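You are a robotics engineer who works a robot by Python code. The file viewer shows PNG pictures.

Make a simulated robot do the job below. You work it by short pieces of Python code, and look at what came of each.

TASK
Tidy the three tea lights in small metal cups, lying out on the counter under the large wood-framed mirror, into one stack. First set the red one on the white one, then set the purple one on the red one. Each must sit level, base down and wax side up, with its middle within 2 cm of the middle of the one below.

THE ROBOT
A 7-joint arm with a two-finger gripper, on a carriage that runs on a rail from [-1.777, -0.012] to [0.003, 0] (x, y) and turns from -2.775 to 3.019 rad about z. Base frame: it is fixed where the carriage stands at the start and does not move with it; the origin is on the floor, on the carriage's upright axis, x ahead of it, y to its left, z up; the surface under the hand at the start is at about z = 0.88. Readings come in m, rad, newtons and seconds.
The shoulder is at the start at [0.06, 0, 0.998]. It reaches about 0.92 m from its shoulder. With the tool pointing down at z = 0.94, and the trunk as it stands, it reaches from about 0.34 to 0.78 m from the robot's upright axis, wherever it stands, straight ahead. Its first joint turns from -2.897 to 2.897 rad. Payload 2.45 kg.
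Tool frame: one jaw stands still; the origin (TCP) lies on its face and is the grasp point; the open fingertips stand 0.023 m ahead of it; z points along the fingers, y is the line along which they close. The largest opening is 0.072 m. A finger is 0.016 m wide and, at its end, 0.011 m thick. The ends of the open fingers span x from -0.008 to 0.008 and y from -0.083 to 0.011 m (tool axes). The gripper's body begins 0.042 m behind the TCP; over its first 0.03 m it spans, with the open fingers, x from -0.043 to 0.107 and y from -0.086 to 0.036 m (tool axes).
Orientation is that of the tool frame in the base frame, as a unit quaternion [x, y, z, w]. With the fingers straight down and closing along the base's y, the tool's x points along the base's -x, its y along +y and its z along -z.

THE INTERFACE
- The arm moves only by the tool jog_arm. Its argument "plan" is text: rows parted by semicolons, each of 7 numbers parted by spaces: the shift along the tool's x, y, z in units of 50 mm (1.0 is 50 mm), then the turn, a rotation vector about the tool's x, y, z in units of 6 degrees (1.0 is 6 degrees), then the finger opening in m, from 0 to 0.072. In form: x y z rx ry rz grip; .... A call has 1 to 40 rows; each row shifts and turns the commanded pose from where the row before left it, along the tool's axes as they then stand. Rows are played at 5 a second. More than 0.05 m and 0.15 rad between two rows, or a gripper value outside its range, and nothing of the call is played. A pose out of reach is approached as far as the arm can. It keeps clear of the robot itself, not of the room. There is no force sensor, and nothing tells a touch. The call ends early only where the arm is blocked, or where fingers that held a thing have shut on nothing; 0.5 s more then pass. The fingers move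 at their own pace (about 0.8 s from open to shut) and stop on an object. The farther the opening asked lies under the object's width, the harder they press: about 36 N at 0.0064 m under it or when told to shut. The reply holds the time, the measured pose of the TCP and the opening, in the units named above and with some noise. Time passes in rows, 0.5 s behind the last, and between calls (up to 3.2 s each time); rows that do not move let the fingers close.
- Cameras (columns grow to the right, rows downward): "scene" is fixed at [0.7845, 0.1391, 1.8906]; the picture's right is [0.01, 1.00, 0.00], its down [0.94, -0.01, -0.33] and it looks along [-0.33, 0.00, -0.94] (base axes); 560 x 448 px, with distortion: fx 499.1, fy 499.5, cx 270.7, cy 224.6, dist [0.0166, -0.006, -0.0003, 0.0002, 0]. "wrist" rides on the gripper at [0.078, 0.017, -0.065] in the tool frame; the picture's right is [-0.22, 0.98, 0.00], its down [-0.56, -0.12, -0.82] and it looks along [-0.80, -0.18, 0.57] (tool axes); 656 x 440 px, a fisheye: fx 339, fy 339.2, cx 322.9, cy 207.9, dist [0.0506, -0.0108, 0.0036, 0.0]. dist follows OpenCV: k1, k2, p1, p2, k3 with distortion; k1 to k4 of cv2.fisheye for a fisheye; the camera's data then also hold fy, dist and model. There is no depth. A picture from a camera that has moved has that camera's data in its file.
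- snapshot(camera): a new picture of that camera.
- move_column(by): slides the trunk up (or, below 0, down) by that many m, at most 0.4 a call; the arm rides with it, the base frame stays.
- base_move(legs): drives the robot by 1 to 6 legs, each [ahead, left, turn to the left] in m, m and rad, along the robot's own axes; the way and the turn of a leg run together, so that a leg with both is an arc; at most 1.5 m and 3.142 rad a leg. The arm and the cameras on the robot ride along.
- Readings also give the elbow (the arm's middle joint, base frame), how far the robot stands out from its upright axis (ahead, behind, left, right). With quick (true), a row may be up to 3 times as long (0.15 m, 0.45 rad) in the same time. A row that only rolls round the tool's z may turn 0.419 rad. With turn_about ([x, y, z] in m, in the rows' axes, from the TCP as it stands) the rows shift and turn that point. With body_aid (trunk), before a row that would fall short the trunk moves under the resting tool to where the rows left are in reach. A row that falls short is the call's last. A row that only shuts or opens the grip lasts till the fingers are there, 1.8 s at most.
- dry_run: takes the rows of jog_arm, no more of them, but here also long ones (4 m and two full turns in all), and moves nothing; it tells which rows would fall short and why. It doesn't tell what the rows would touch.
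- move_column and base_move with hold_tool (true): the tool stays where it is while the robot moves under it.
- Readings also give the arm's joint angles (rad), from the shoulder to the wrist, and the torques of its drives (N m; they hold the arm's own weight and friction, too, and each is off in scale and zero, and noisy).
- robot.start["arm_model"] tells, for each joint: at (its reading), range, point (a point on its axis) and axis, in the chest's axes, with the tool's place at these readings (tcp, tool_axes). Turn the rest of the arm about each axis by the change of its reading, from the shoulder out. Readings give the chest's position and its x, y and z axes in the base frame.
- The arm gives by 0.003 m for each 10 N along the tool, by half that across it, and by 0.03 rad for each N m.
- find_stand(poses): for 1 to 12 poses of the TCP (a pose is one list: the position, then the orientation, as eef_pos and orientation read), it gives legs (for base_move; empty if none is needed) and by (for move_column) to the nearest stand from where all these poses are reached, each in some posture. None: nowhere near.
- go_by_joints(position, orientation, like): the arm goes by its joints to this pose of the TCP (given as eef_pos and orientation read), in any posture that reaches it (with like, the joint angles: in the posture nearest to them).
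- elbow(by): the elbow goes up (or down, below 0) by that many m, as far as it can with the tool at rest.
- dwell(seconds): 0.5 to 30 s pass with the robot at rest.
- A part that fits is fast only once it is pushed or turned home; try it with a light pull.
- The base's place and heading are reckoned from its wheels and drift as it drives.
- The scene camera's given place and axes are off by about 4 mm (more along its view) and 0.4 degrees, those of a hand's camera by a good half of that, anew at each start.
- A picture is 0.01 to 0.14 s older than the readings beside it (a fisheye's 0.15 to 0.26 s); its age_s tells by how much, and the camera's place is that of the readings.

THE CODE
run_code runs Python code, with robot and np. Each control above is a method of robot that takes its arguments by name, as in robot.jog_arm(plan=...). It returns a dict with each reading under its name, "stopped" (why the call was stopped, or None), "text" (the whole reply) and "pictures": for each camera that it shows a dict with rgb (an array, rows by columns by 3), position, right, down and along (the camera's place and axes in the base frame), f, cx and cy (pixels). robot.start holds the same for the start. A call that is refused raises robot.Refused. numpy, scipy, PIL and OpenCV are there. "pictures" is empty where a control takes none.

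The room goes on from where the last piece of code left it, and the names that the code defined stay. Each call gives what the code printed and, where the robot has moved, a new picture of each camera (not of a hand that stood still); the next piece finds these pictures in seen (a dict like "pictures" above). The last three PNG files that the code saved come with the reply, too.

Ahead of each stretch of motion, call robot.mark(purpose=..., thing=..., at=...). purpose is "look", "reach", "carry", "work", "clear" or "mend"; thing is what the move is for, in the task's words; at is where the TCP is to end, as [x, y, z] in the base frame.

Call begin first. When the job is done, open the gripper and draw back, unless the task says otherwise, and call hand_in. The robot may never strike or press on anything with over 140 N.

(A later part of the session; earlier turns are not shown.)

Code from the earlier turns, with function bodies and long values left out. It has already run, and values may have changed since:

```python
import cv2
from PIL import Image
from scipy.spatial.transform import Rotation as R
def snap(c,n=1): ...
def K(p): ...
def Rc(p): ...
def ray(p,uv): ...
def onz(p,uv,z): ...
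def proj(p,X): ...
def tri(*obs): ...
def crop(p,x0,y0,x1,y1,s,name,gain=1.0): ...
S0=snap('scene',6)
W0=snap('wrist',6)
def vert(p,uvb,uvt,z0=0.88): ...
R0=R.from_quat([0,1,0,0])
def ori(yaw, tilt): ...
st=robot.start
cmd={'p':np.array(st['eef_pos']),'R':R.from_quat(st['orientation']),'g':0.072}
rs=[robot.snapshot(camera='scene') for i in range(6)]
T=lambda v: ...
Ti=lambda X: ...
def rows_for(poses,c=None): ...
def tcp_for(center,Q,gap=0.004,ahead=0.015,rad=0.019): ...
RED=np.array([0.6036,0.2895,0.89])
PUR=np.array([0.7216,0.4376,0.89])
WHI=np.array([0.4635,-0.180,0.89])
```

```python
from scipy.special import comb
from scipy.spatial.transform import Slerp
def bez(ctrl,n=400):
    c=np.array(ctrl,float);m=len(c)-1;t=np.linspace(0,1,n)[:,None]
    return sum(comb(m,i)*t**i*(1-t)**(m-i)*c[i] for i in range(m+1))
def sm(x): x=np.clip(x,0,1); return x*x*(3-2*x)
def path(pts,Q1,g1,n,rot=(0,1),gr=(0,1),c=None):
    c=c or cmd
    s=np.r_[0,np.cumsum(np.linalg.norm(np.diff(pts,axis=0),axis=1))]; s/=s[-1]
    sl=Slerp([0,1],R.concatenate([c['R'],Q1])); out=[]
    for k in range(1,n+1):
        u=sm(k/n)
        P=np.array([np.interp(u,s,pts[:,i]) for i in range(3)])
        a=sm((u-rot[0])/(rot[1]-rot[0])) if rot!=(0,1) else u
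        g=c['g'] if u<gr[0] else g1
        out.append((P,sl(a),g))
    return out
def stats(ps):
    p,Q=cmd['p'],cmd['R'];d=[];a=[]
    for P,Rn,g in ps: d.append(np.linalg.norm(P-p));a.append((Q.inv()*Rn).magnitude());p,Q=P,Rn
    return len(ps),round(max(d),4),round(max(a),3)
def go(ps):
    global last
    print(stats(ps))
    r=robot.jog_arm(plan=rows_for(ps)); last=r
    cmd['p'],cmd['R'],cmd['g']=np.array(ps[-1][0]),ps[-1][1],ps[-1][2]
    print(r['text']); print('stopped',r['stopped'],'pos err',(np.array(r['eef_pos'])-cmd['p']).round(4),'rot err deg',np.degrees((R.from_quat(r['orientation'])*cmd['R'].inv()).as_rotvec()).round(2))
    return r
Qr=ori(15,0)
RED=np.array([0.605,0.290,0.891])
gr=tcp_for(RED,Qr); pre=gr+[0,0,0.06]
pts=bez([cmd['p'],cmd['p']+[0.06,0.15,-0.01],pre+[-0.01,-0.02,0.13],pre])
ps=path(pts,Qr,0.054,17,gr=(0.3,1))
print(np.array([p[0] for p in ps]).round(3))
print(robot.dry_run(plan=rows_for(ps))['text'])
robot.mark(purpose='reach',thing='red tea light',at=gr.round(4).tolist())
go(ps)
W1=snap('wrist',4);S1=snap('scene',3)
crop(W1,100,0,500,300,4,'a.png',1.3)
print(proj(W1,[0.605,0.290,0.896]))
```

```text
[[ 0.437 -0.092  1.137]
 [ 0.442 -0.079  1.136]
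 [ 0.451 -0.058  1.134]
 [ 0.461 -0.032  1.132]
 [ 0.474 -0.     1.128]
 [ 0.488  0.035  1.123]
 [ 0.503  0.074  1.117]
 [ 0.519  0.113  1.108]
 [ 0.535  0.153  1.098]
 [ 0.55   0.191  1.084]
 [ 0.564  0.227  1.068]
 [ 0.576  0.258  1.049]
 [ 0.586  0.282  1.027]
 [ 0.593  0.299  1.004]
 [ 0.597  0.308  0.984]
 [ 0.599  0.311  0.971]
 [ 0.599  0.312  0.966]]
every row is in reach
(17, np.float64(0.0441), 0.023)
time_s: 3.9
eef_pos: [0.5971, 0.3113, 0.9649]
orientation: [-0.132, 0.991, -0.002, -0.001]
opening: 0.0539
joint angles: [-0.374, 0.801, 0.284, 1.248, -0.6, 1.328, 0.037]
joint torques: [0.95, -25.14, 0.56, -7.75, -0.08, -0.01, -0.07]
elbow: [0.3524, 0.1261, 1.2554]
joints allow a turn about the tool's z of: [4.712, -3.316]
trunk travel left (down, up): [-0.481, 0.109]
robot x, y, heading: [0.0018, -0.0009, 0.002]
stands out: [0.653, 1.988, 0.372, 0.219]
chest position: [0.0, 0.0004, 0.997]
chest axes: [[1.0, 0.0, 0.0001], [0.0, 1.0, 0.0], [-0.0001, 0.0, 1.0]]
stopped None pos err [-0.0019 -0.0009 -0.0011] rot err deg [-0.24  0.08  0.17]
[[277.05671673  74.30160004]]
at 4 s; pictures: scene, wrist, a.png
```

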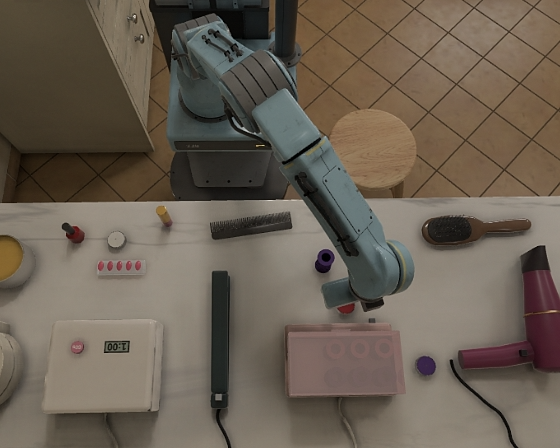

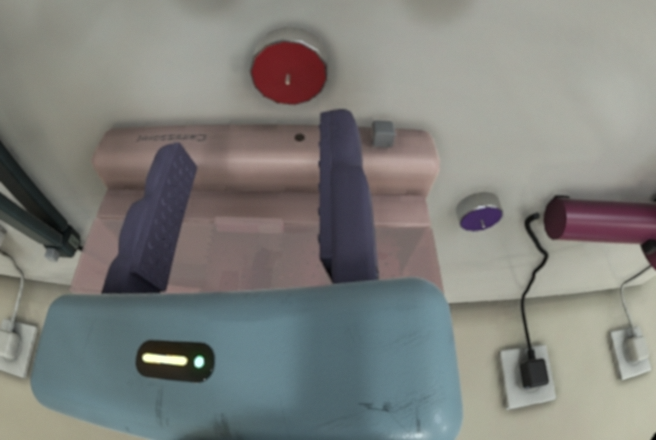

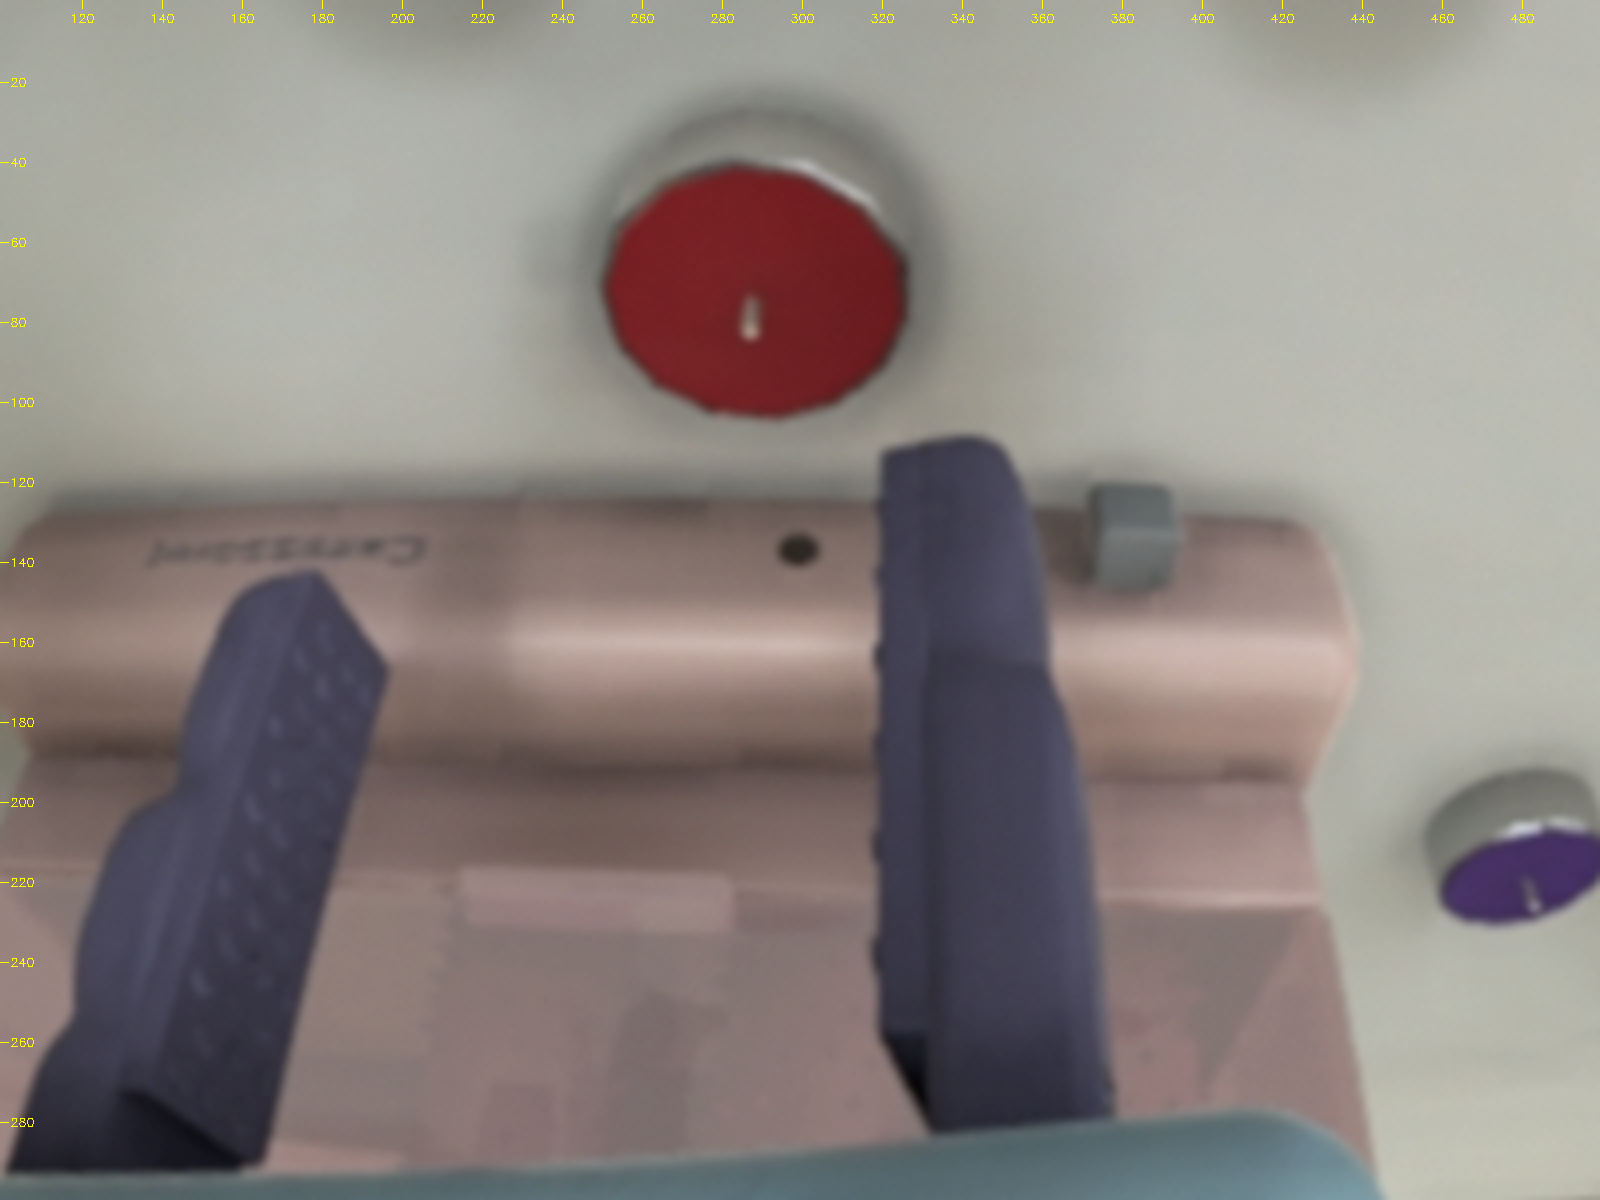

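```python
from scipy.optimize import least_squares
def outline(p,uv,kind,half):
    x0,y0=max(0,int(uv[0]-half)),max(0,int(uv[1]-half)); im=p['rgb'][y0:int(uv[1]+half),x0:int(uv[0]+half)].astype(np.float32)
    s=6; im=cv2.resize(im,None,fx=s,fy=s,interpolation=cv2.INTER_CUBIC)
    f=im[...,0]-im[...,1] if kind=='r' else im[...,2]-im[...,1]
    hi=np.percentile(f,93); lo=np.median(np.r_[f[0],f[-1],f[:,0],f[:,-1]])
    m=(f>(hi+lo)/2).astype(np.uint8)
    cs,_=cv2.findContours(m,cv2.RETR_EXTERNAL,cv2.CHAIN_APPROX_NONE)
    c=max(cs,key=cv2.contourArea)[:,0,:].astype(float)
    c=(c+.5)/s-.5+[x0,y0]
    return c[::max(1,len(c)//60)]
def circ(p,c,z):
    P=np.array([onz(p,u,z)[:2] for u in c])
    r=least_squares(lambda v:np.linalg.norm(P-v[:2],axis=1)-v[2],[*P.mean(0),.018],loss='soft_l1',f_scale=0.0005)
    return r.x,np.std(r.fun)
O={}
for n,p,uv,k,h in [('rS0',S0,(345,304),'r',14),('rW0',W0,(639.5,85),'r',15),('rW1',W1,(288,72),'r',48),('pS0',S0,(426,365),'p',15),('pW1',W1,(481,219),'p',28)]:
    c=outline(p,uv,k,h); v,e=circ(p,c,0.896); O[n]=proj(p,[v[0],v[1],0.896])[0]; print(n,v.round(4),round(e,5),O[n].round(2))
print(tri((S0,O['rS0']),(W1,O['rW1'])),tri((W0,O['rW0']),(W1,O['rW1'])),tri((S0,O['pS0']),(W1,O['pW1'])),sep='\n')
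print('led',tri((W0,(633.3,107.6)),(W1,(299,136.8))))
for i in range(5):
    p=robot.snapshot(camera='wrist')['pictures']['wrist'];print(p['position'],p['along'],p['right'])
print(W1['position'],W1['along'],W0['position'],W0['along'])
crop(W1,230,10,350,120,9,'a.png',1.3)
crop(W1,350,100,600,320,5,'b.png',1.3)
crop(S1,300,220,440,340,8,'c.png',1.4)
```

```text
rS0 [0.6035 0.2893 0.017 ] 0.00014 [345.15 304.29]
rW0 [0.6045 0.2895 0.0162] 0.00028 [639.71  85.37]
rW1 [0.605  0.2951 0.0169] 0.00013 [287.98  74.44]
pS0 [0.7215 0.437  0.0175] 0.00012 [425.78 365.18]
pW1 [0.7196 0.4395 0.0165] 0.00023 [480.97 219.04]
(array([0.6042, 0.2922, 0.8956]), [array([1.5, 0.4]), array([-6.1, -1.9])])
(array([0.6079, 0.2946, 0.8916]), [array([ 0., -0.]), array([-0. ,  0.1])])
(array([0.7208, 0.4386, 0.8951]), [array([ 0.7, -0.3]), array([-1.8, -0.1])])
led (array([0.6462, 0.2999, 0.8939]), [array([0. , 0.2]), array([ 0. , -0.5])])
[0.5181 0.3078 1.0318] [ 0.8169  0.0344 -0.5758] [-0.0449  0.9989 -0.004 ]
[0.5181 0.3078 1.0318] [ 0.8169  0.0344 -0.5758] [-0.0449  0.9989 -0.004 ]
[0.5181 0.3078 1.0318] [ 0.8169  0.0344 -0.5758] [-0.0449  0.9989 -0.004 ]
[0.5181 0.3078 1.0318] [ 0.8169  0.0344 -0.5758] [-0.0449  0.9989 -0.004 ]
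[0.5181 0.3078 1.0318] [ 0.8169  0.0344 -0.5758] [-0.0449  0.9989 -0.004 ]
[0.5181 0.3078 1.0318] [ 0.8169  0.0344 -0.5758] [ 0.3577 -0.0795  1.2038] [ 0.7996 -0.1773 -0.5738]
at 4 s; pictures: a.png, b.png, c.png
```

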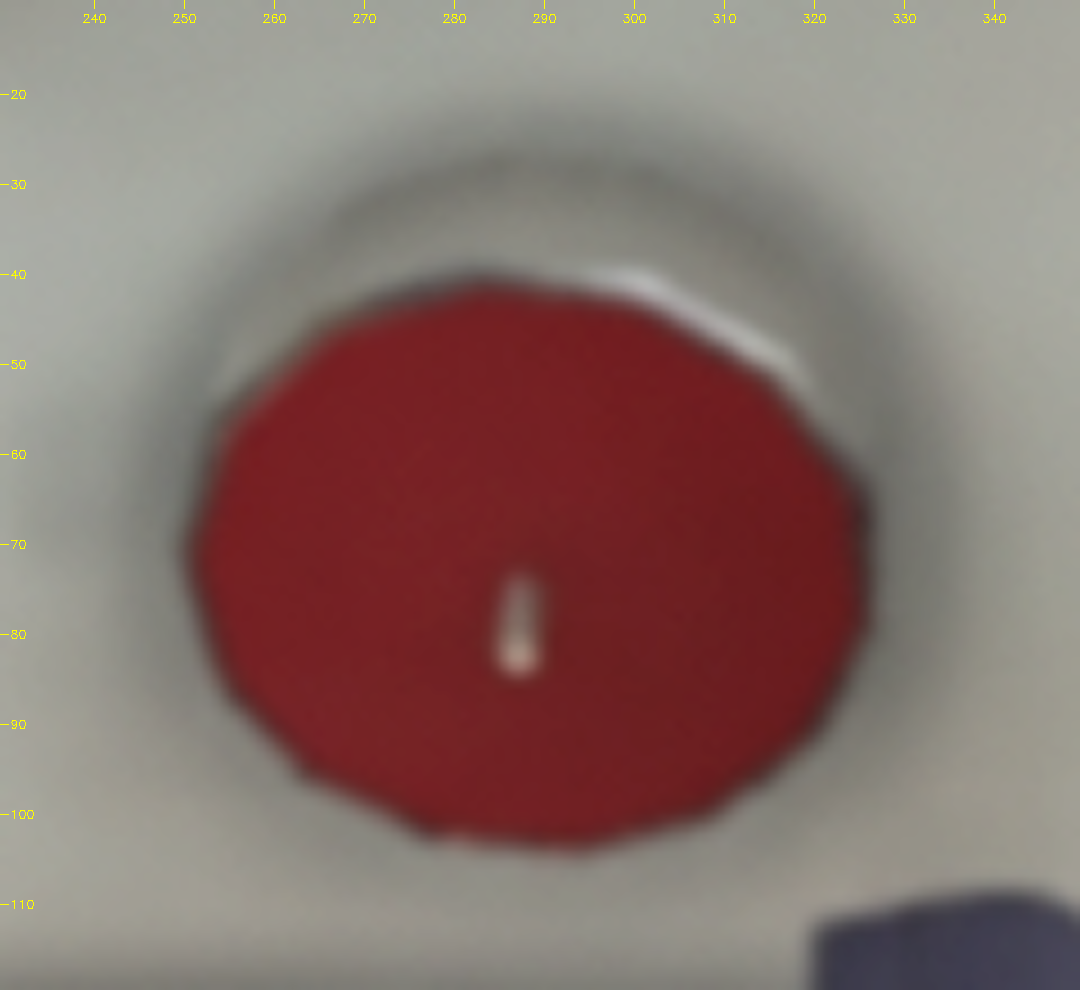

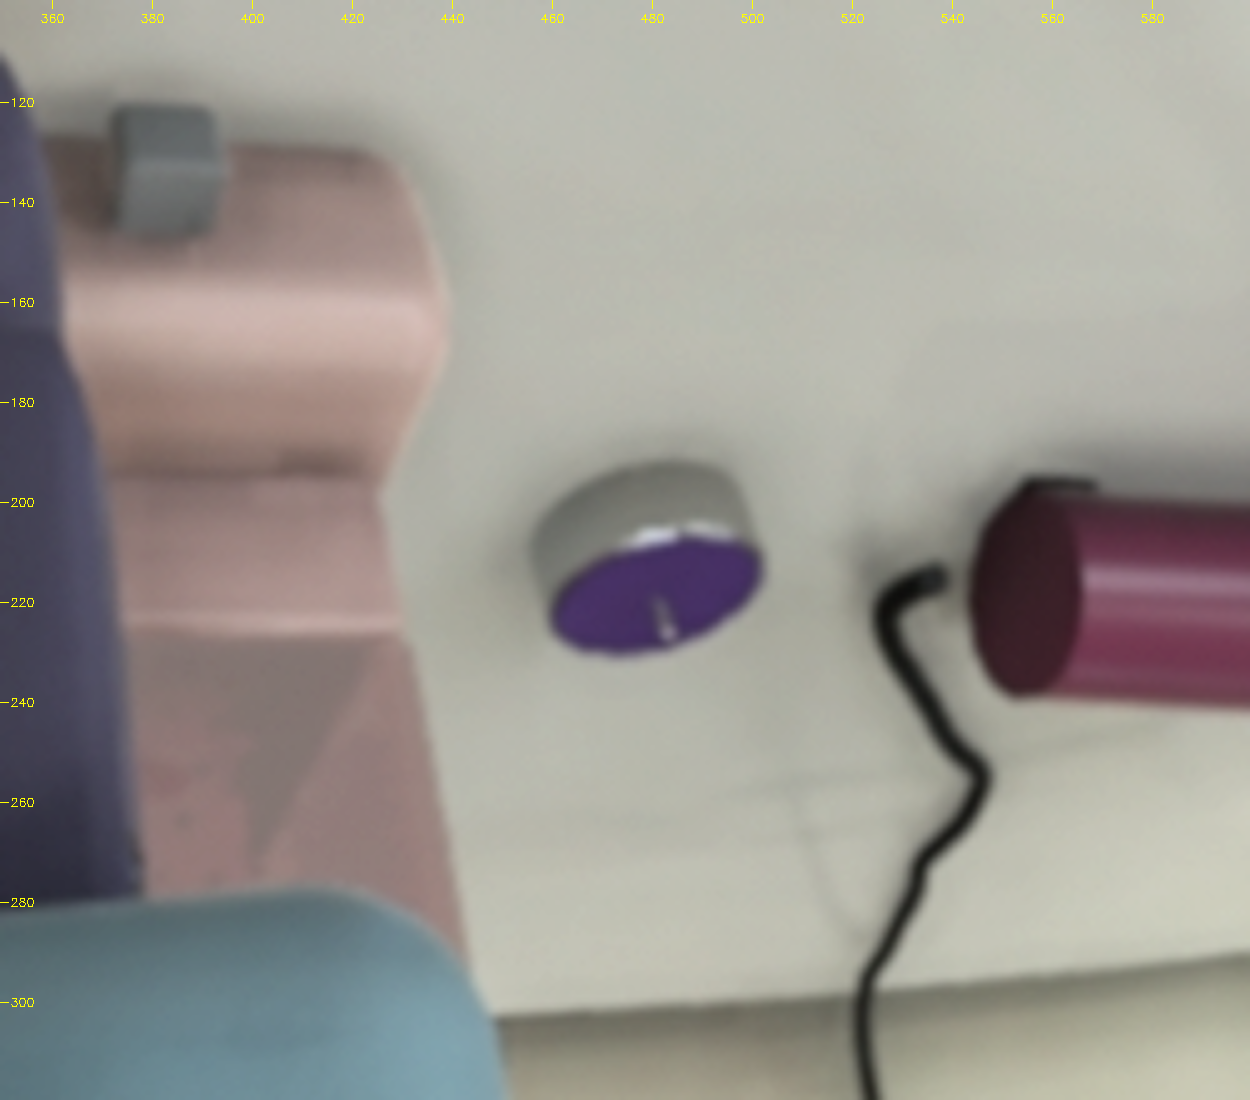

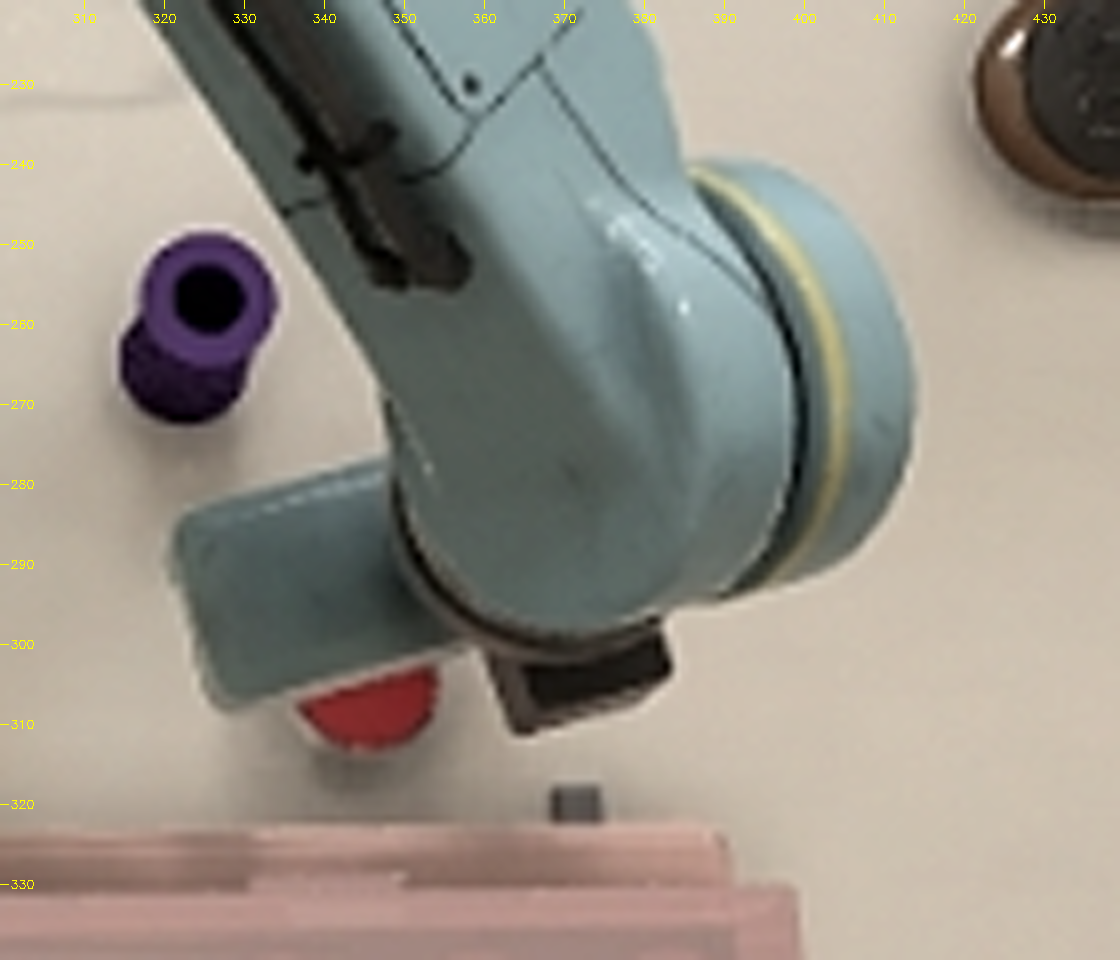

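```python
W0['tcp']=(np.array(st['eef_pos']),R.from_quat(st['orientation']))
W1['tcp']=(np.array(last['eef_pos']),R.from_quat(last['orientation']))
WS={'W0':W0,'W1':W1}
obs={'red':{'S':O['rS0'],'W0':O['rW0'],'W1':O['rW1']},'pur':{'S':O['pS0'],'W1':O['pW1']},
 'whi':{'S':(115.7,239.0),'W0':(243.3,14)},'led':{'W0':(633.3,107.6),'W1':(299,136.8)},
 'btn':{'S':(77,347),'W0':(284,219)},'NL':{'S':(288,331.7),'W0':(585.5,175.5)},'FL':{'S':(289.5,394),'W0':(559,222.5)},
 'pol':{'S':(65,226),'W0':(142,59)},'sw':{'S':(371.7,317.7),'W1':(383.5,132)}}
for i,(a,b) in enumerate(zip([(100.4,265.5),(118.9,265.4),(137.6,265.1)],[(241,72.7),(275.2,64),(311.4,56.3)])): obs['n%d'%i]={'S':a,'W0':b}
toolobs=[('W0','W0',[.008,0,.023],(319.7,112),2),('W0','W0',[.008,-.072,.023],(142.7,151),2),('W0','W0',[-.008,-.072,.023],(162,174.5),2),
 ('W1','W1',[.008,-.054,.023],(178,141.5),2),('W1','W1',[-.008,-.054,.023],(197,166.5),2),
 ('S','W0',[-.008,0,.023],(129.3,186),1.2),('S','W0',[-.008,-.072,.023],(85.7,186.5),1.2)]
def adj(p,dt,dr):
    q=dict(p); Q=R.from_rotvec(dr); q['position']=np.array(p['position'])+dt
    for k in ('right','down','along'): q[k]=Q.apply(np.array(p[k]))
    return q
def bundle():
    names=list(obs); wn=list(WS)
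    def cams(v):
        C={'S':adj(S0,v[0:3]*[.004,.004,.007],v[3:6]*np.radians(.4))}
        for i,n in enumerate(wn):
            Q=WS[n]['tcp'][1]; e=v[12+6*i:18+6*i]
            C[n]=adj(WS[n],Q.apply(v[6:9]*.002)+e[:3]*.0005,Q.apply(v[9:12]*np.radians(.25))+e[3:]*np.radians(.1))
        return C
    nc=12+6*len(wn); C0=cams(np.zeros(nc))
    X0=np.array([tri(*[(C0[c],uv) for c,uv in obs[n].items()])[0] for n in names])
    def res(v):
        C=cams(v);X=v[nc:].reshape(-1,3);r=[v[:nc]]
        for n,x in zip(names,X):
            for c,uv in obs[n].items(): r.append((proj(C[c],x)[0]-uv)/((.3 if c=='S' else .6)*(1 if n in('red','pur','whi') else 1.7)))
        for c,w,pt,uv,s in toolobs:
            P,Q=WS[w]['tcp']; r.append((proj(C[c],P+Q.apply(pt))[0]-uv)/s)
        return np.concatenate(r)
    r=least_squares(res,np.r_[np.zeros(nc),X0.ravel()],x_scale='jac')
    sd=np.sqrt(np.diag(np.linalg.inv(r.jac.T@r.jac)))[nc:].reshape(-1,3)
    X=dict(zip(names,r.x[nc:].reshape(-1,3)))
    print('cost',r.cost,r.x[:12].round(2))
    for n,s in zip(names,sd): print(n,X[n].round(4),s.round(4))
    return cams(r.x),X
C,X=bundle()
def draw(p,circles,box,s,name,gain=1.3):
    im=crop(p,*box,s,None,gain)
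    for c,r,col in circles:
        a=np.linspace(0,2*np.pi,48); U=proj(p,np.c_[c[0]+r*np.cos(a),c[1]+r*np.sin(a),np.full(48,c[2])])
        for u in U: cv2.circle(im,(int((u[0]-box[0]+.5)*s),int((u[1]-box[1]+.5)*s)),2,col,-1)
    Image.fromarray(im).save(name)
print(circ(C['W1'],outline(W1,(288,72),'r',48),X['red'][2]),circ(C['W1'],outline(W1,(481,219),'p',28),X['pur'][2]))
draw(C['W1'],[(X['red'],.0185,(0,255,0)),(X['red']-[0,0,.015],.0185,(0,255,255))],(230,10,350,120),8,'a.png')
draw(C['W1'],[(X['pur'],.0185,(0,255,0)),(X['pur']-[0,0,.015],.0185,(0,255,255))],(440,180,520,245),12,'b.png')
```

```text
cost 2.1269368478460637 [ 0.35  0.09  0.54  0.54 -0.6   0.02 -0.05 -0.09  0.29 -0.15 -0.   -0.11]
red [0.6077 0.2948 0.8914] [0.0014 0.0007 0.0019]
pur [0.7264 0.4441 0.8909] [0.0019 0.0012 0.0018]
whi [ 0.4665 -0.1805  0.8902] [0.0011 0.0014 0.0029]
led [0.6463 0.3    0.8936] [0.0023 0.0009 0.0025]
btn [ 0.6952 -0.2047  0.9705] [0.0016 0.0016 0.0023]
NL [0.6722 0.175  0.9793] [0.0015 0.0012 0.0021]
FL [0.7783 0.1756 0.9803] [0.0017 0.0013 0.0025]
pol [ 0.4563 -0.2664  0.9456] [0.0013 0.002  0.0029]
sw [0.6358 0.3445 0.8985] [0.0017 0.0009 0.002 ]
n0 [ 0.5255 -0.2041  0.8973] [0.0014 0.0017 0.003 ]
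n1 [ 0.5254 -0.1664  0.8966] [0.0014 0.0015 0.0029]
n2 [ 0.5252 -0.1282  0.8971] [0.0014 0.0013 0.0028]
(array([0.60769654, 0.29478699, 0.01737979]), np.float64(0.00013167596310951533)) (array([0.72642556, 0.44408036, 0.01707624]), np.float64(0.00023899660641030608))
at 4 s; pictures: a.png, b.png
```

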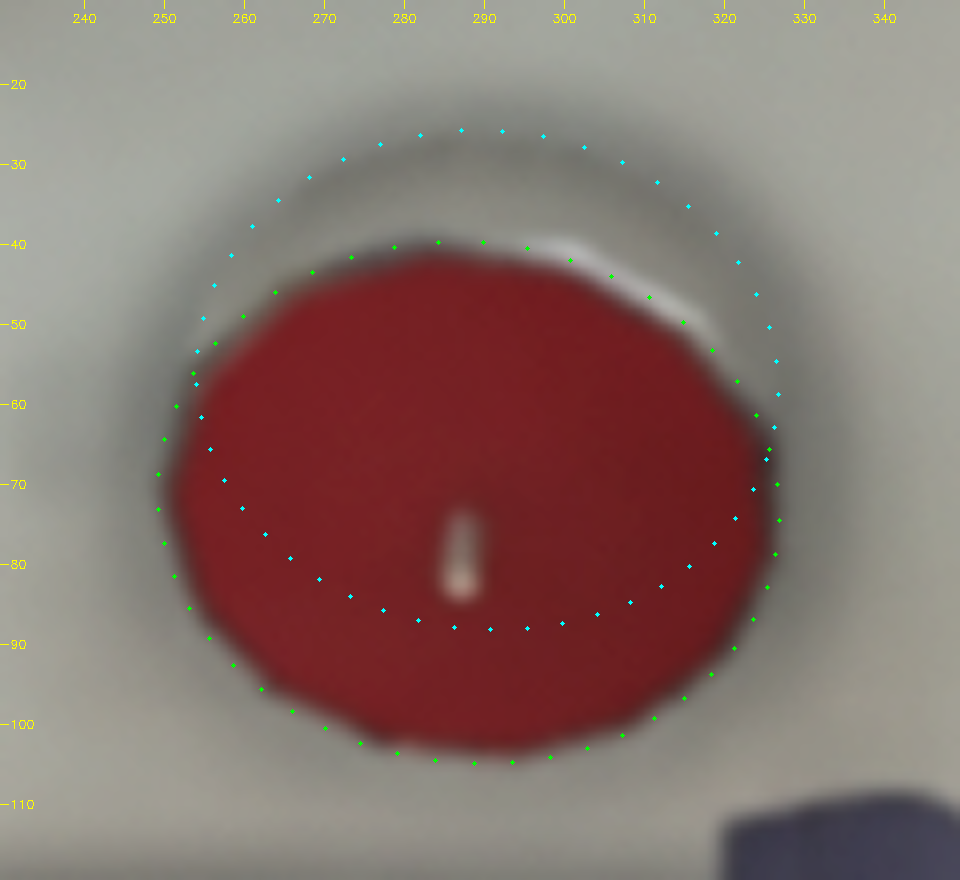

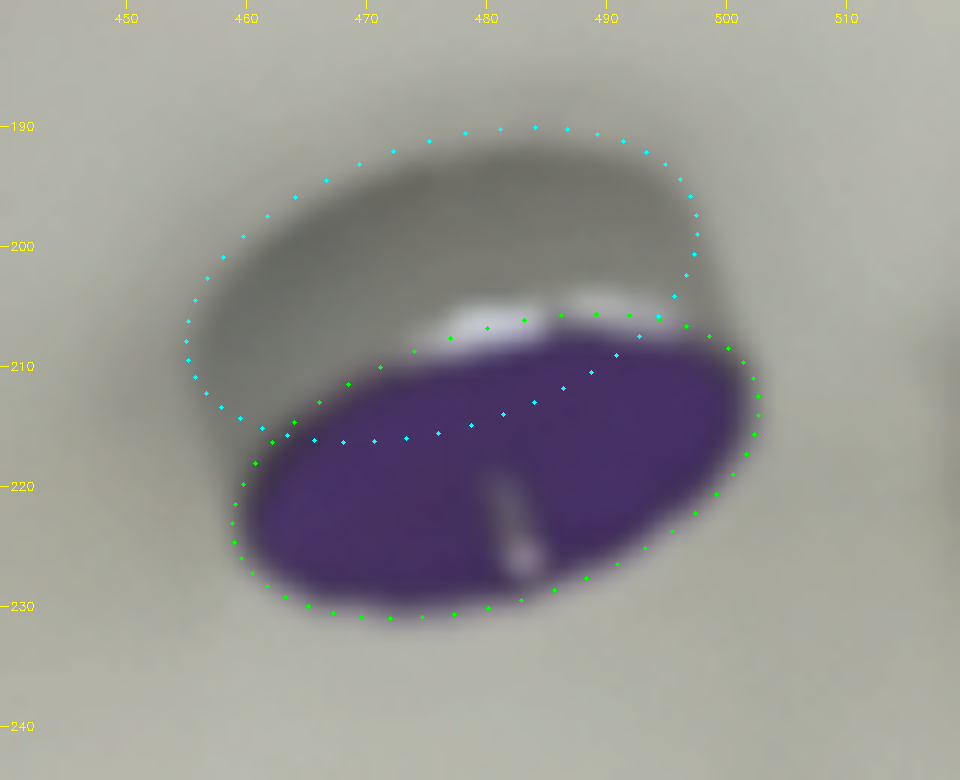

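```python
err=np.array([-0.0016,-0.0008,-0.0009])
RED=np.array([0.6077,0.2948,0.8805])
gr=tcp_for(RED,Qr,gap=0.003,ahead=0.023,rad=0.0185)-err
pts=bez([cmd['p'],gr+[0,0,0.045],gr+[0,0,0.03],gr])
robot.mark(purpose='reach',thing='red tea light',at=(gr+err).round(4).tolist())
go(path(pts,Qr,0.054,6))
def wsnap(n):
    p=snap('wrist',4);p['tcp']=(np.array(last['eef_pos']),R.from_quat(last['orientation']));WS[n]=p;return p
W2=wsnap('W2')
draw(W2,[(X['red'],.0185,(0,255,0)),(X['red']-[0,0,.014],.0185,(0,255,255))],(120,50,400,260),5,'a.png')
```

```text
(6, np.float64(0.015), 0.0)
time_s: 5.5
eef_pos: [0.6023, 0.3135, 0.9043]
orientation: [-0.131, 0.991, -0.001, -0.002]
opening: 0.0539
joint angles: [-0.379, 0.885, 0.272, 1.276, -0.578, 1.194, 0.098]
joint torques: [0.36, -26.82, 0.78, -7.01, 0.01, -0.14, 0.01]
elbow: [0.3692, 0.1338, 1.2255]
joints allow a turn about the tool's z of: [4.712, -3.316]
trunk travel left (down, up): [-0.481, 0.109]
robot x, y, heading: [0.0018, -0.0009, 0.002]
stands out: [0.66, 1.988, 0.375, 0.218]
chest position: [0.0, 0.0004, 0.997]
chest axes: [[1.0, 0.0, 0.0], [0.0, 1.0, 0.0], [0.0, 0.0, 1.0]]
stopped None pos err [-0.0014 -0.0029 -0.0001] rot err deg [-0.14  0.21  0.06]
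at 6 s; pictures: scene, wrist, a.png
```

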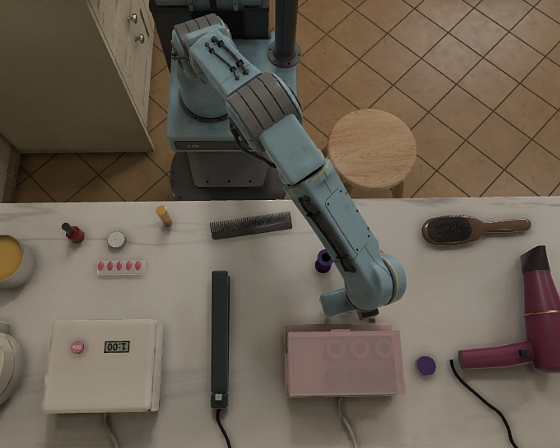

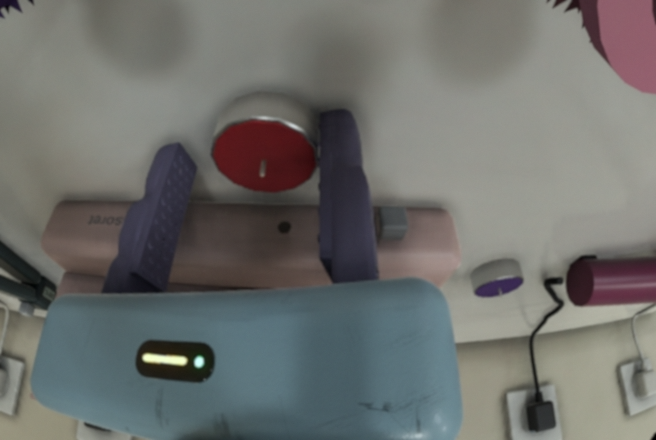

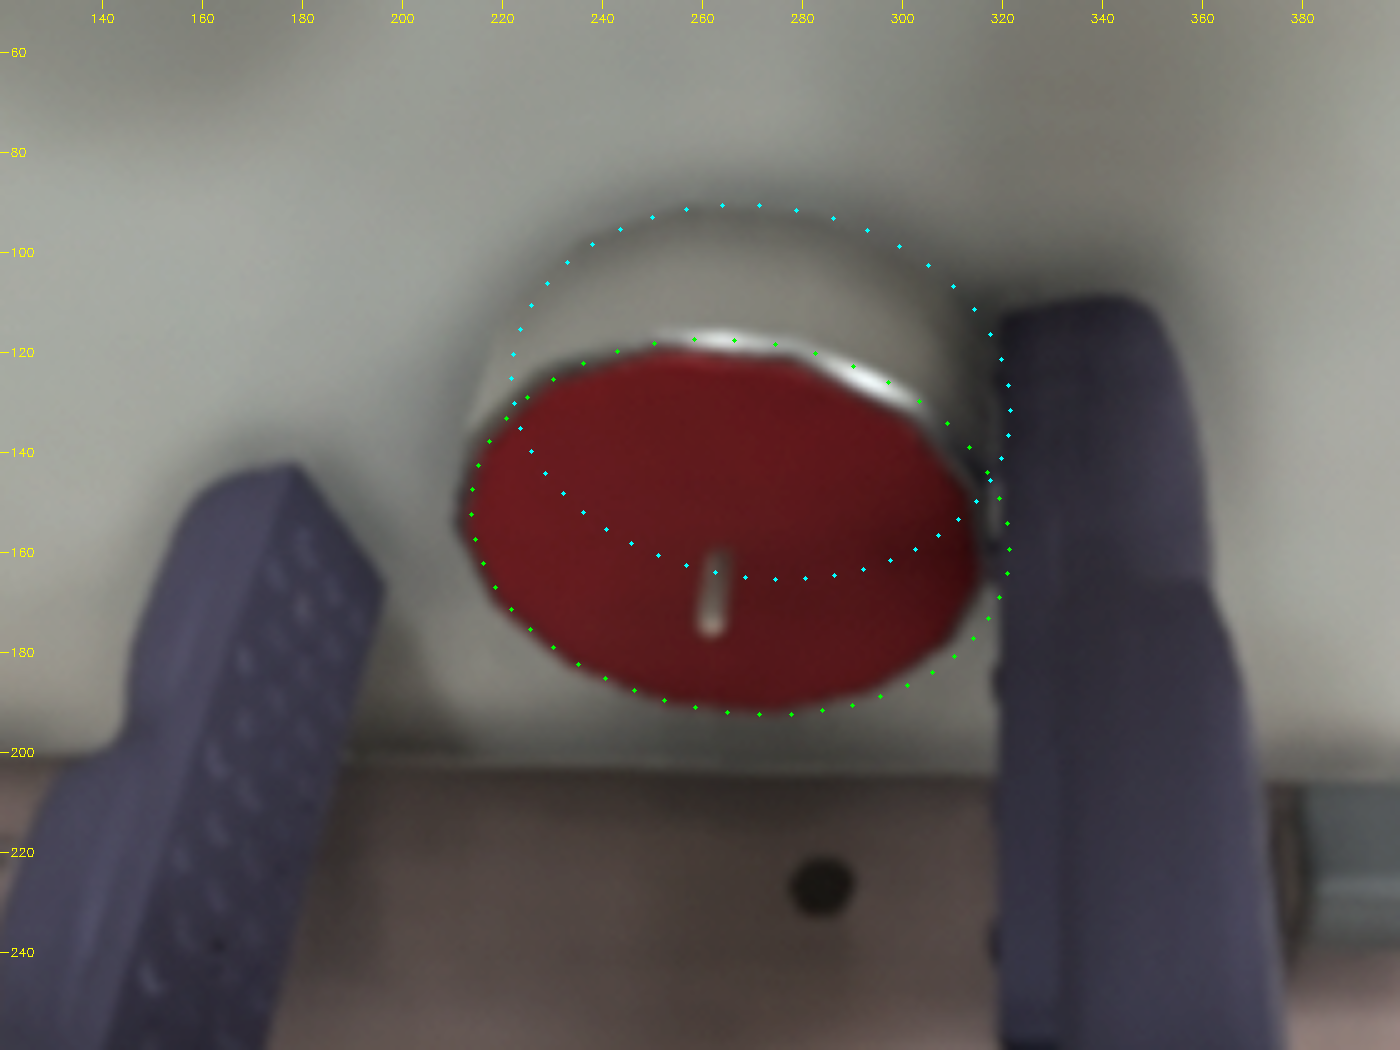

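```python
def cen(p,uv,k,h,z):
    c=outline(p,uv,k,h); v,e=circ(p,c,z); print('circ',v.round(4),round(e,5)); return proj(p,[v[0],v[1],z])[0]
obs['red']['W2']=cen(W2,(264,156),'r',62,0.891)
obs['led']['W2']=(283.8,226.6)
C,X=bundle()
r=go([(cmd['p'],cmd['R'],0.032)])
W3=snap('wrist',4)
cen(W3,(266,156),'r',62,0.891)
crop(W3,120,50,400,260,5,'a.png',1.3)
```

```text
circ [0.6082 0.2933 0.0175] 0.00018
cost 3.49267078907935 [ 0.32  0.08  0.45  0.49 -0.6  -0.02 -0.16  0.05  0.34  0.04  0.1  -0.07]
red [0.6077 0.2943 0.8912] [0.0013 0.0007 0.0016]
pur [0.7264 0.4436 0.8905] [0.0019 0.0011 0.0016]
whi [ 0.4665 -0.1805  0.8903] [0.0011 0.0013 0.0028]
led [0.6461 0.2996 0.8937] [0.002  0.0007 0.0018]
btn [ 0.6951 -0.2048  0.9705] [0.0016 0.0015 0.0022]
NL [0.6721 0.1746 0.9791] [0.0015 0.0012 0.002 ]
FL [0.7782 0.1753 0.98  ] [0.0016 0.0013 0.0023]
pol [ 0.4563 -0.2663  0.9458] [0.0013 0.0019 0.0029]
sw [0.6358 0.3442 0.8983] [0.0017 0.0009 0.0019]
n0 [ 0.5255 -0.2042  0.8974] [0.0014 0.0016 0.0029]
n1 [ 0.5253 -0.1665  0.8967] [0.0014 0.0014 0.0028]
n2 [ 0.5251 -0.1283  0.8971] [0.0014 0.0012 0.0027]
(1, np.float64(0.0), 0.0)
time_s: 6.8
eef_pos: [0.6023, 0.3134, 0.9043]
orientation: [-0.131, 0.991, -0.002, -0.001]
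opening: 0.0364
joint angles: [-0.379, 0.885, 0.272, 1.276, -0.578, 1.194, 0.099]
joint torques: [-0.07, -26.35, 1.1, -6.95, -0.06, -0.03, -0.05]
elbow: [0.3692, 0.1338, 1.2255]
joints allow a turn about the tool's z of: [4.712, -3.316]
trunk travel left (down, up): [-0.481, 0.109]
robot x, y, heading: [0.0018, -0.0009, 0.002]
stands out: [0.66, 1.988, 0.375, 0.219]
chest position: [0.0001, 0.0004, 0.997]
chest axes: [[1.0, 0.0, 0.0], [0.0, 1.0, 0.0], [0.0, 0.0, 1.0]]
stopped None pos err [-0.0014 -0.003  -0.0001] rot err deg [-0.24  0.08  0.06]
circ [0.6088 0.2946 0.0175] 0.0003
at 7 s; pictures: scene, wrist, a.png
```

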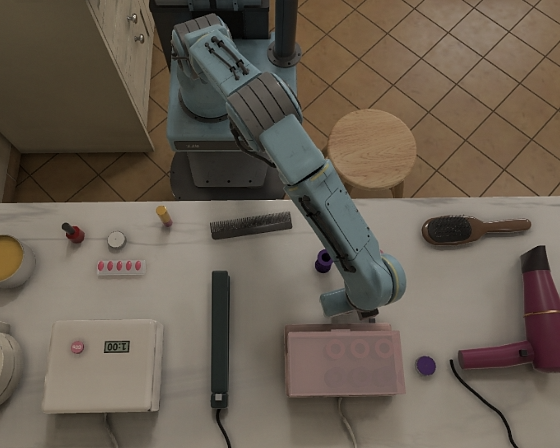

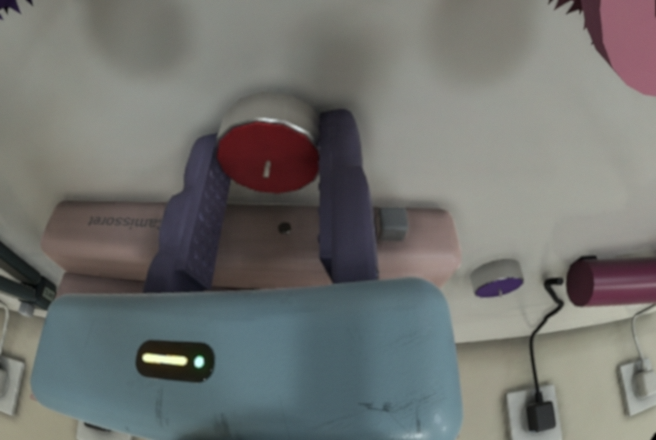

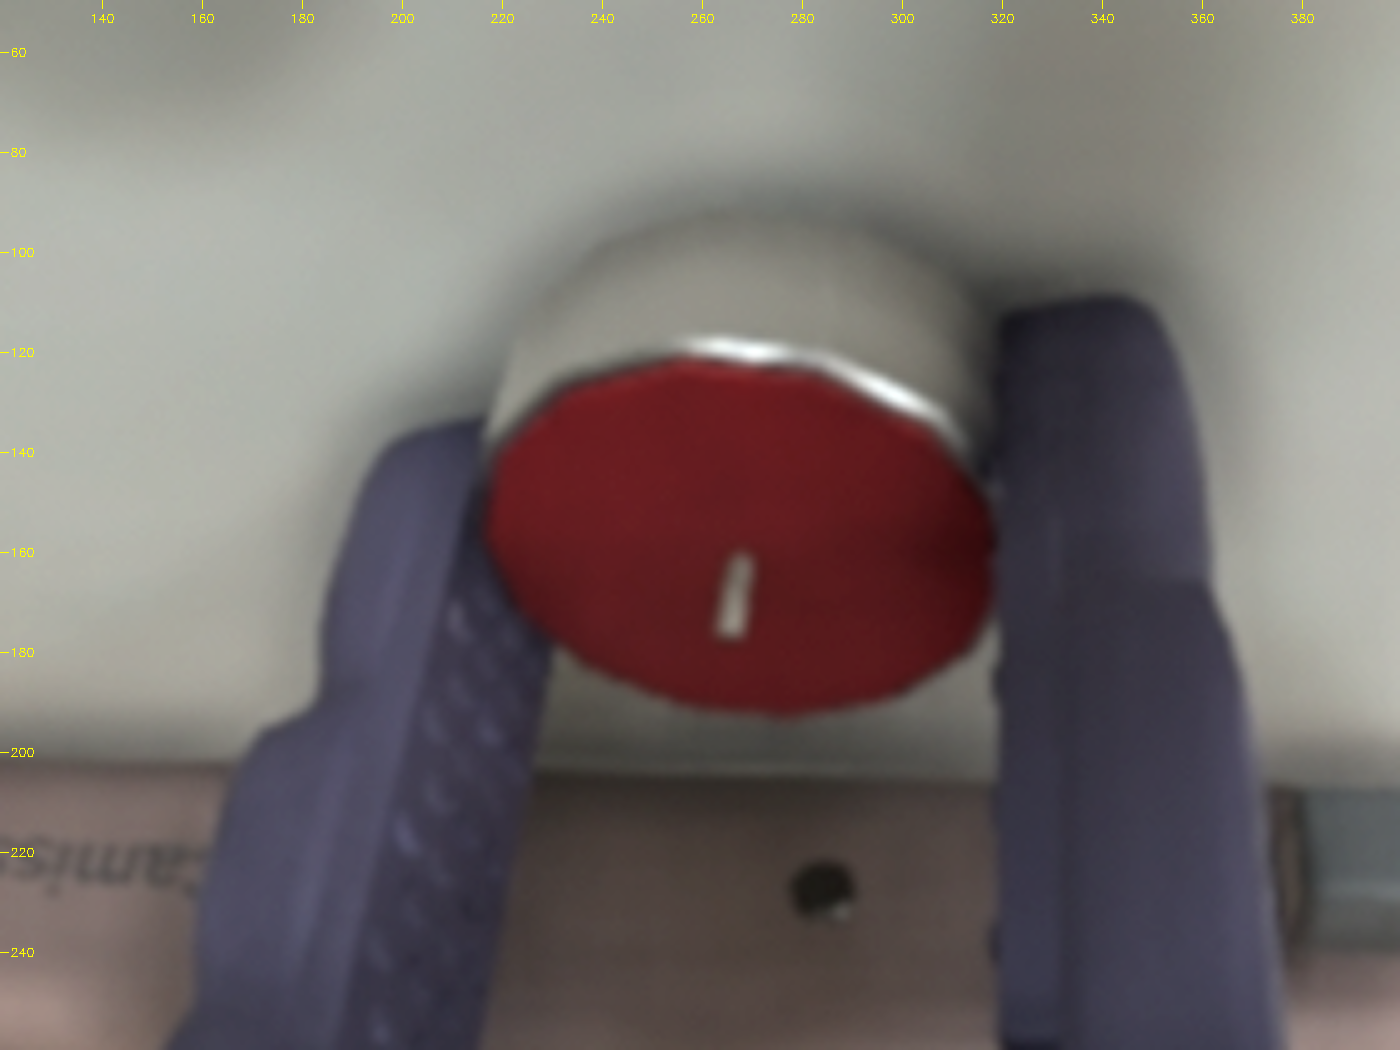

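```python
Pg=np.array(last['eef_pos']);Qg=R.from_quat(last['orientation'])
offR=np.array([-0.0012,-0.0184,0.0131])  # wax centre of red in tool axes
Qw=ori(0,0)
H=0.0143
WHI=np.array([0.4665,-0.1805,0.8912])
place=WHI+[0,0,H]-Qw.apply(offR)
err=np.array([-0.0012,-0.001,-0.0004])
hov=place+[0,0,0.035]-err
p0=cmd['p']
pts=bez([p0,p0+[0,0,.09],p0+[-.005,-0.005,.17],(p0+hov)/2+[0,0,.075],hov+[0.003,0.01,.13],hov+[0,0,.06],hov])
ps=path(pts,Qw,0.032,22,rot=(0.2,0.85))
print(np.array([p[0] for p in ps]).round(3),stats(ps))
d=robot.dry_run(plan=rows_for(ps))['text'];print(d)
assert 'every row' in d
robot.mark(purpose='carry',thing='red tea light',at=place.round(4).tolist())
go(ps)
W4=wsnap('W4')
draw(W4,[(WHI,.0185,(0,255,0)),(WHI-[0,0,.014],.0185,(0,255,255))],(160,20,400,220),6,'a.png')
```

```text
[[ 0.604  0.316  0.908]
 [ 0.604  0.316  0.919]
 [ 0.603  0.315  0.936]
 [ 0.602  0.311  0.958]
 [ 0.598  0.299  0.981]
 [ 0.591  0.275  1.001]
 [ 0.582  0.245  1.015]
 [ 0.572  0.209  1.024]
 [ 0.561  0.172  1.03 ]
 [ 0.55   0.132  1.034]
 [ 0.538  0.092  1.036]
 [ 0.527  0.052  1.038]
 [ 0.516  0.012  1.038]
 [ 0.505 -0.026  1.037]
 [ 0.495 -0.063  1.034]
 [ 0.485 -0.096  1.028]
 [ 0.477 -0.125  1.019]
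 [ 0.471 -0.146  1.004]
 [ 0.468 -0.158  0.985]
 [ 0.467 -0.161  0.968]
 [ 0.467 -0.161  0.958]
 [ 0.466 -0.161  0.954]] (22, np.float64(0.0419), 0.041)
every row is in reach
(22, np.float64(0.0419), 0.041)
time_s: 8.9
eef_pos: [0.5746, 0.2252, 1.0189]
orientation: [-0.126, 0.992, 0.0, 0.001]
opening: 0.0304
joint angles: [-0.218, 0.602, 0.311, 1.461, -0.564, 1.306, -0.052]
joint torques: [0.05, -21.75, 0.47, -7.53, -0.15, 0.0, -0.08]
elbow: [0.3119, 0.069, 1.309]
joints allow a turn about the tool's z of: [4.887, -3.142]
trunk travel left (down, up): [-0.481, 0.109]
robot x, y, heading: [0.0018, -0.0009, 0.002]
stands out: [0.626, 1.988, 0.287, 0.219]
chest position: [0.0, 0.0004, 0.9974]
chest axes: [[1.0, 0.0, 0.0001], [0.0, 1.0, 0.0], [-0.0001, 0.0, 1.0]]
stopped in row 8: the held thing left the tool; the commanded pose is now the measured one
stopped stopped in row 8: the held thing left the tool; the commanded pose is now the measured one pos err [0.1081 0.3863 0.0649] rot err deg [ 0.   -0.11 14.48]
at 9 s; pictures: scene, wrist, a.png
```

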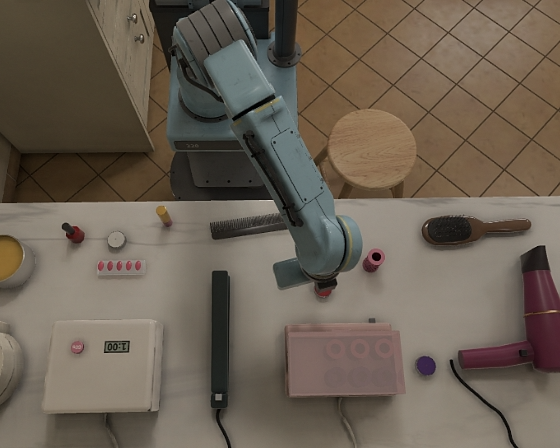

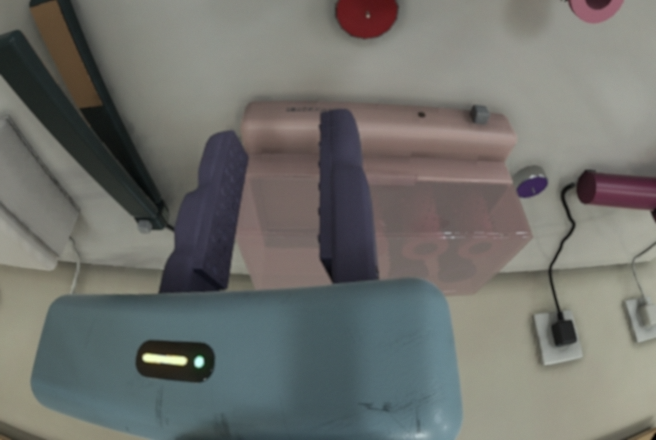

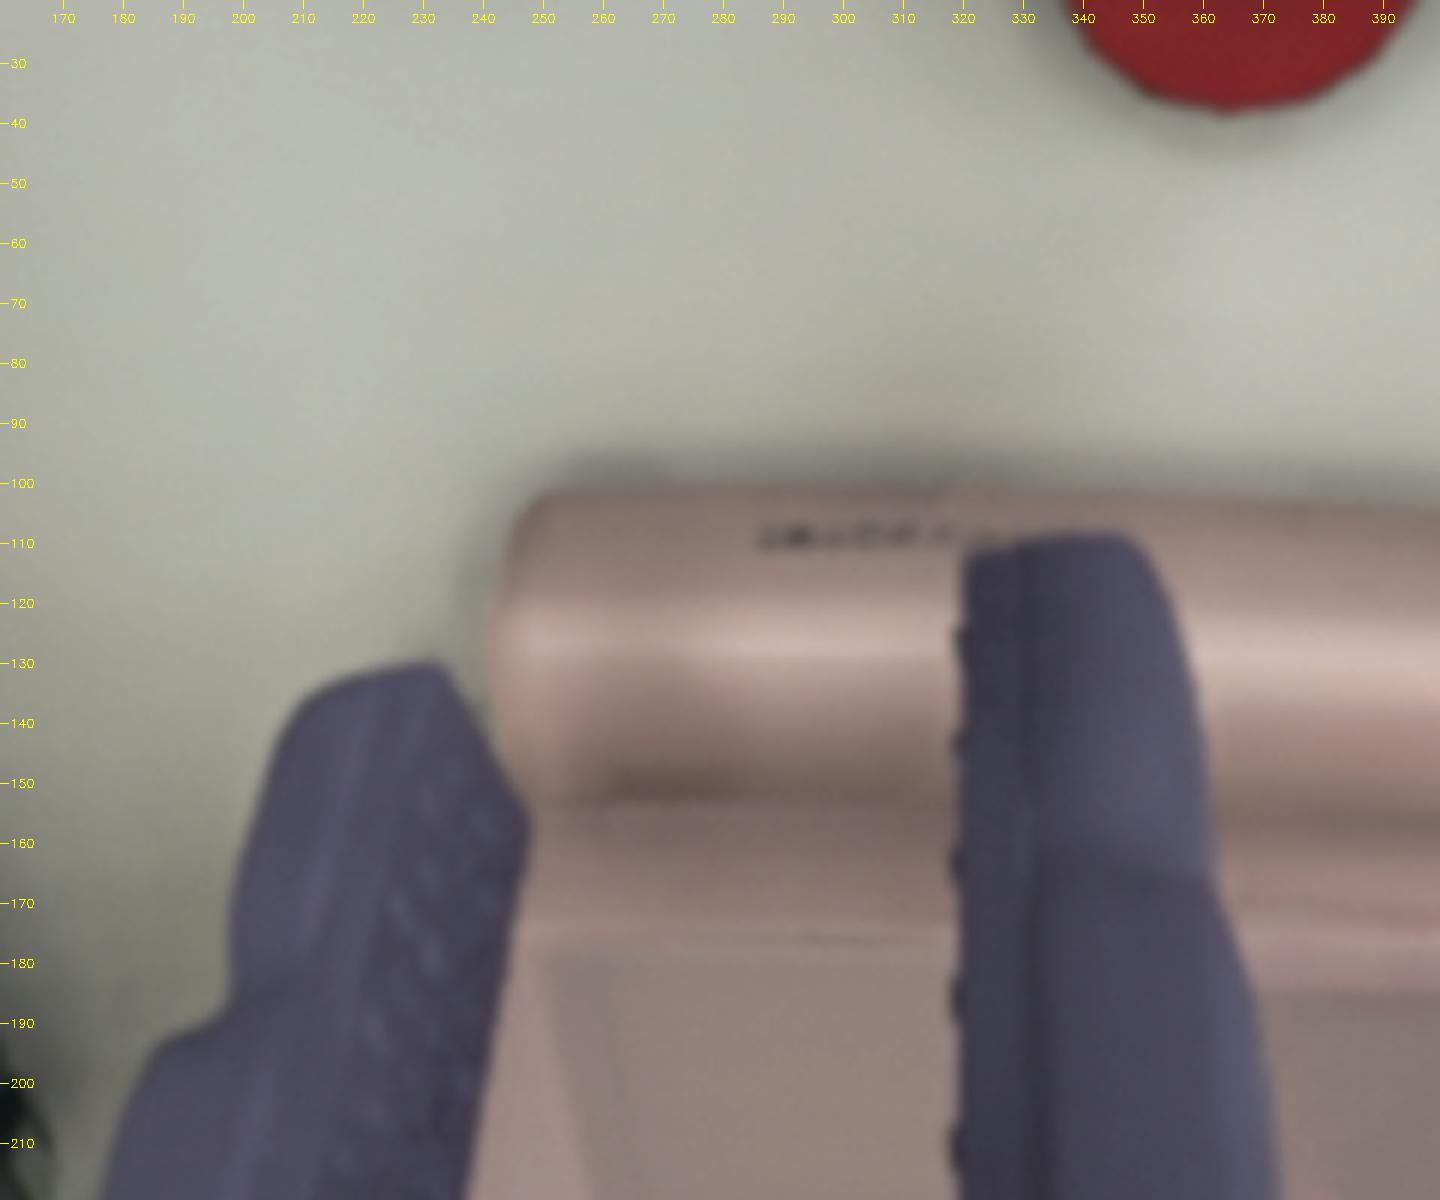

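```python
cmd['p']=np.array(last['eef_pos']);cmd['R']=R.from_quat(last['orientation']);cmd['g']=0.032
Wc=r['pictures']['wrist']
print(Wc['age_s'],W3['age_s'])
cen(Wc,(266,156),'r',62,0.891);cen(W3,(266,156),'r',62,0.891)
ims=[crop(p,190,80,350,210,5,None,1.4) for p in (W2,Wc,W3)]
Image.fromarray(np.hstack(ims)).save('a.png')
S4=snap('scene',5)
crop(S4,270,220,410,340,8,'b.png',1.4)
Wl=last['pictures']['wrist']
for p in (Wl,W4,seen['wrist']):
    c=outline(p,(366,15),'r',40); c=c[c[:,1]>1.5]; print(circ(p,c,0.891))
Image.fromarray(np.vstack([crop(p,300,0,656,130,4,None,1.3) for p in (Wl,W4)])).save('c.png')
```

```text
Traceback (most recent call last):
  File "code11", line 3, in <module>
    Wc=r['pictures']['wrist']
       ~~~~~~~~~~~~~^^^^^^^^^
KeyError: 'wrist'
at 9 s; pictures: none, as the robot has not moved
```

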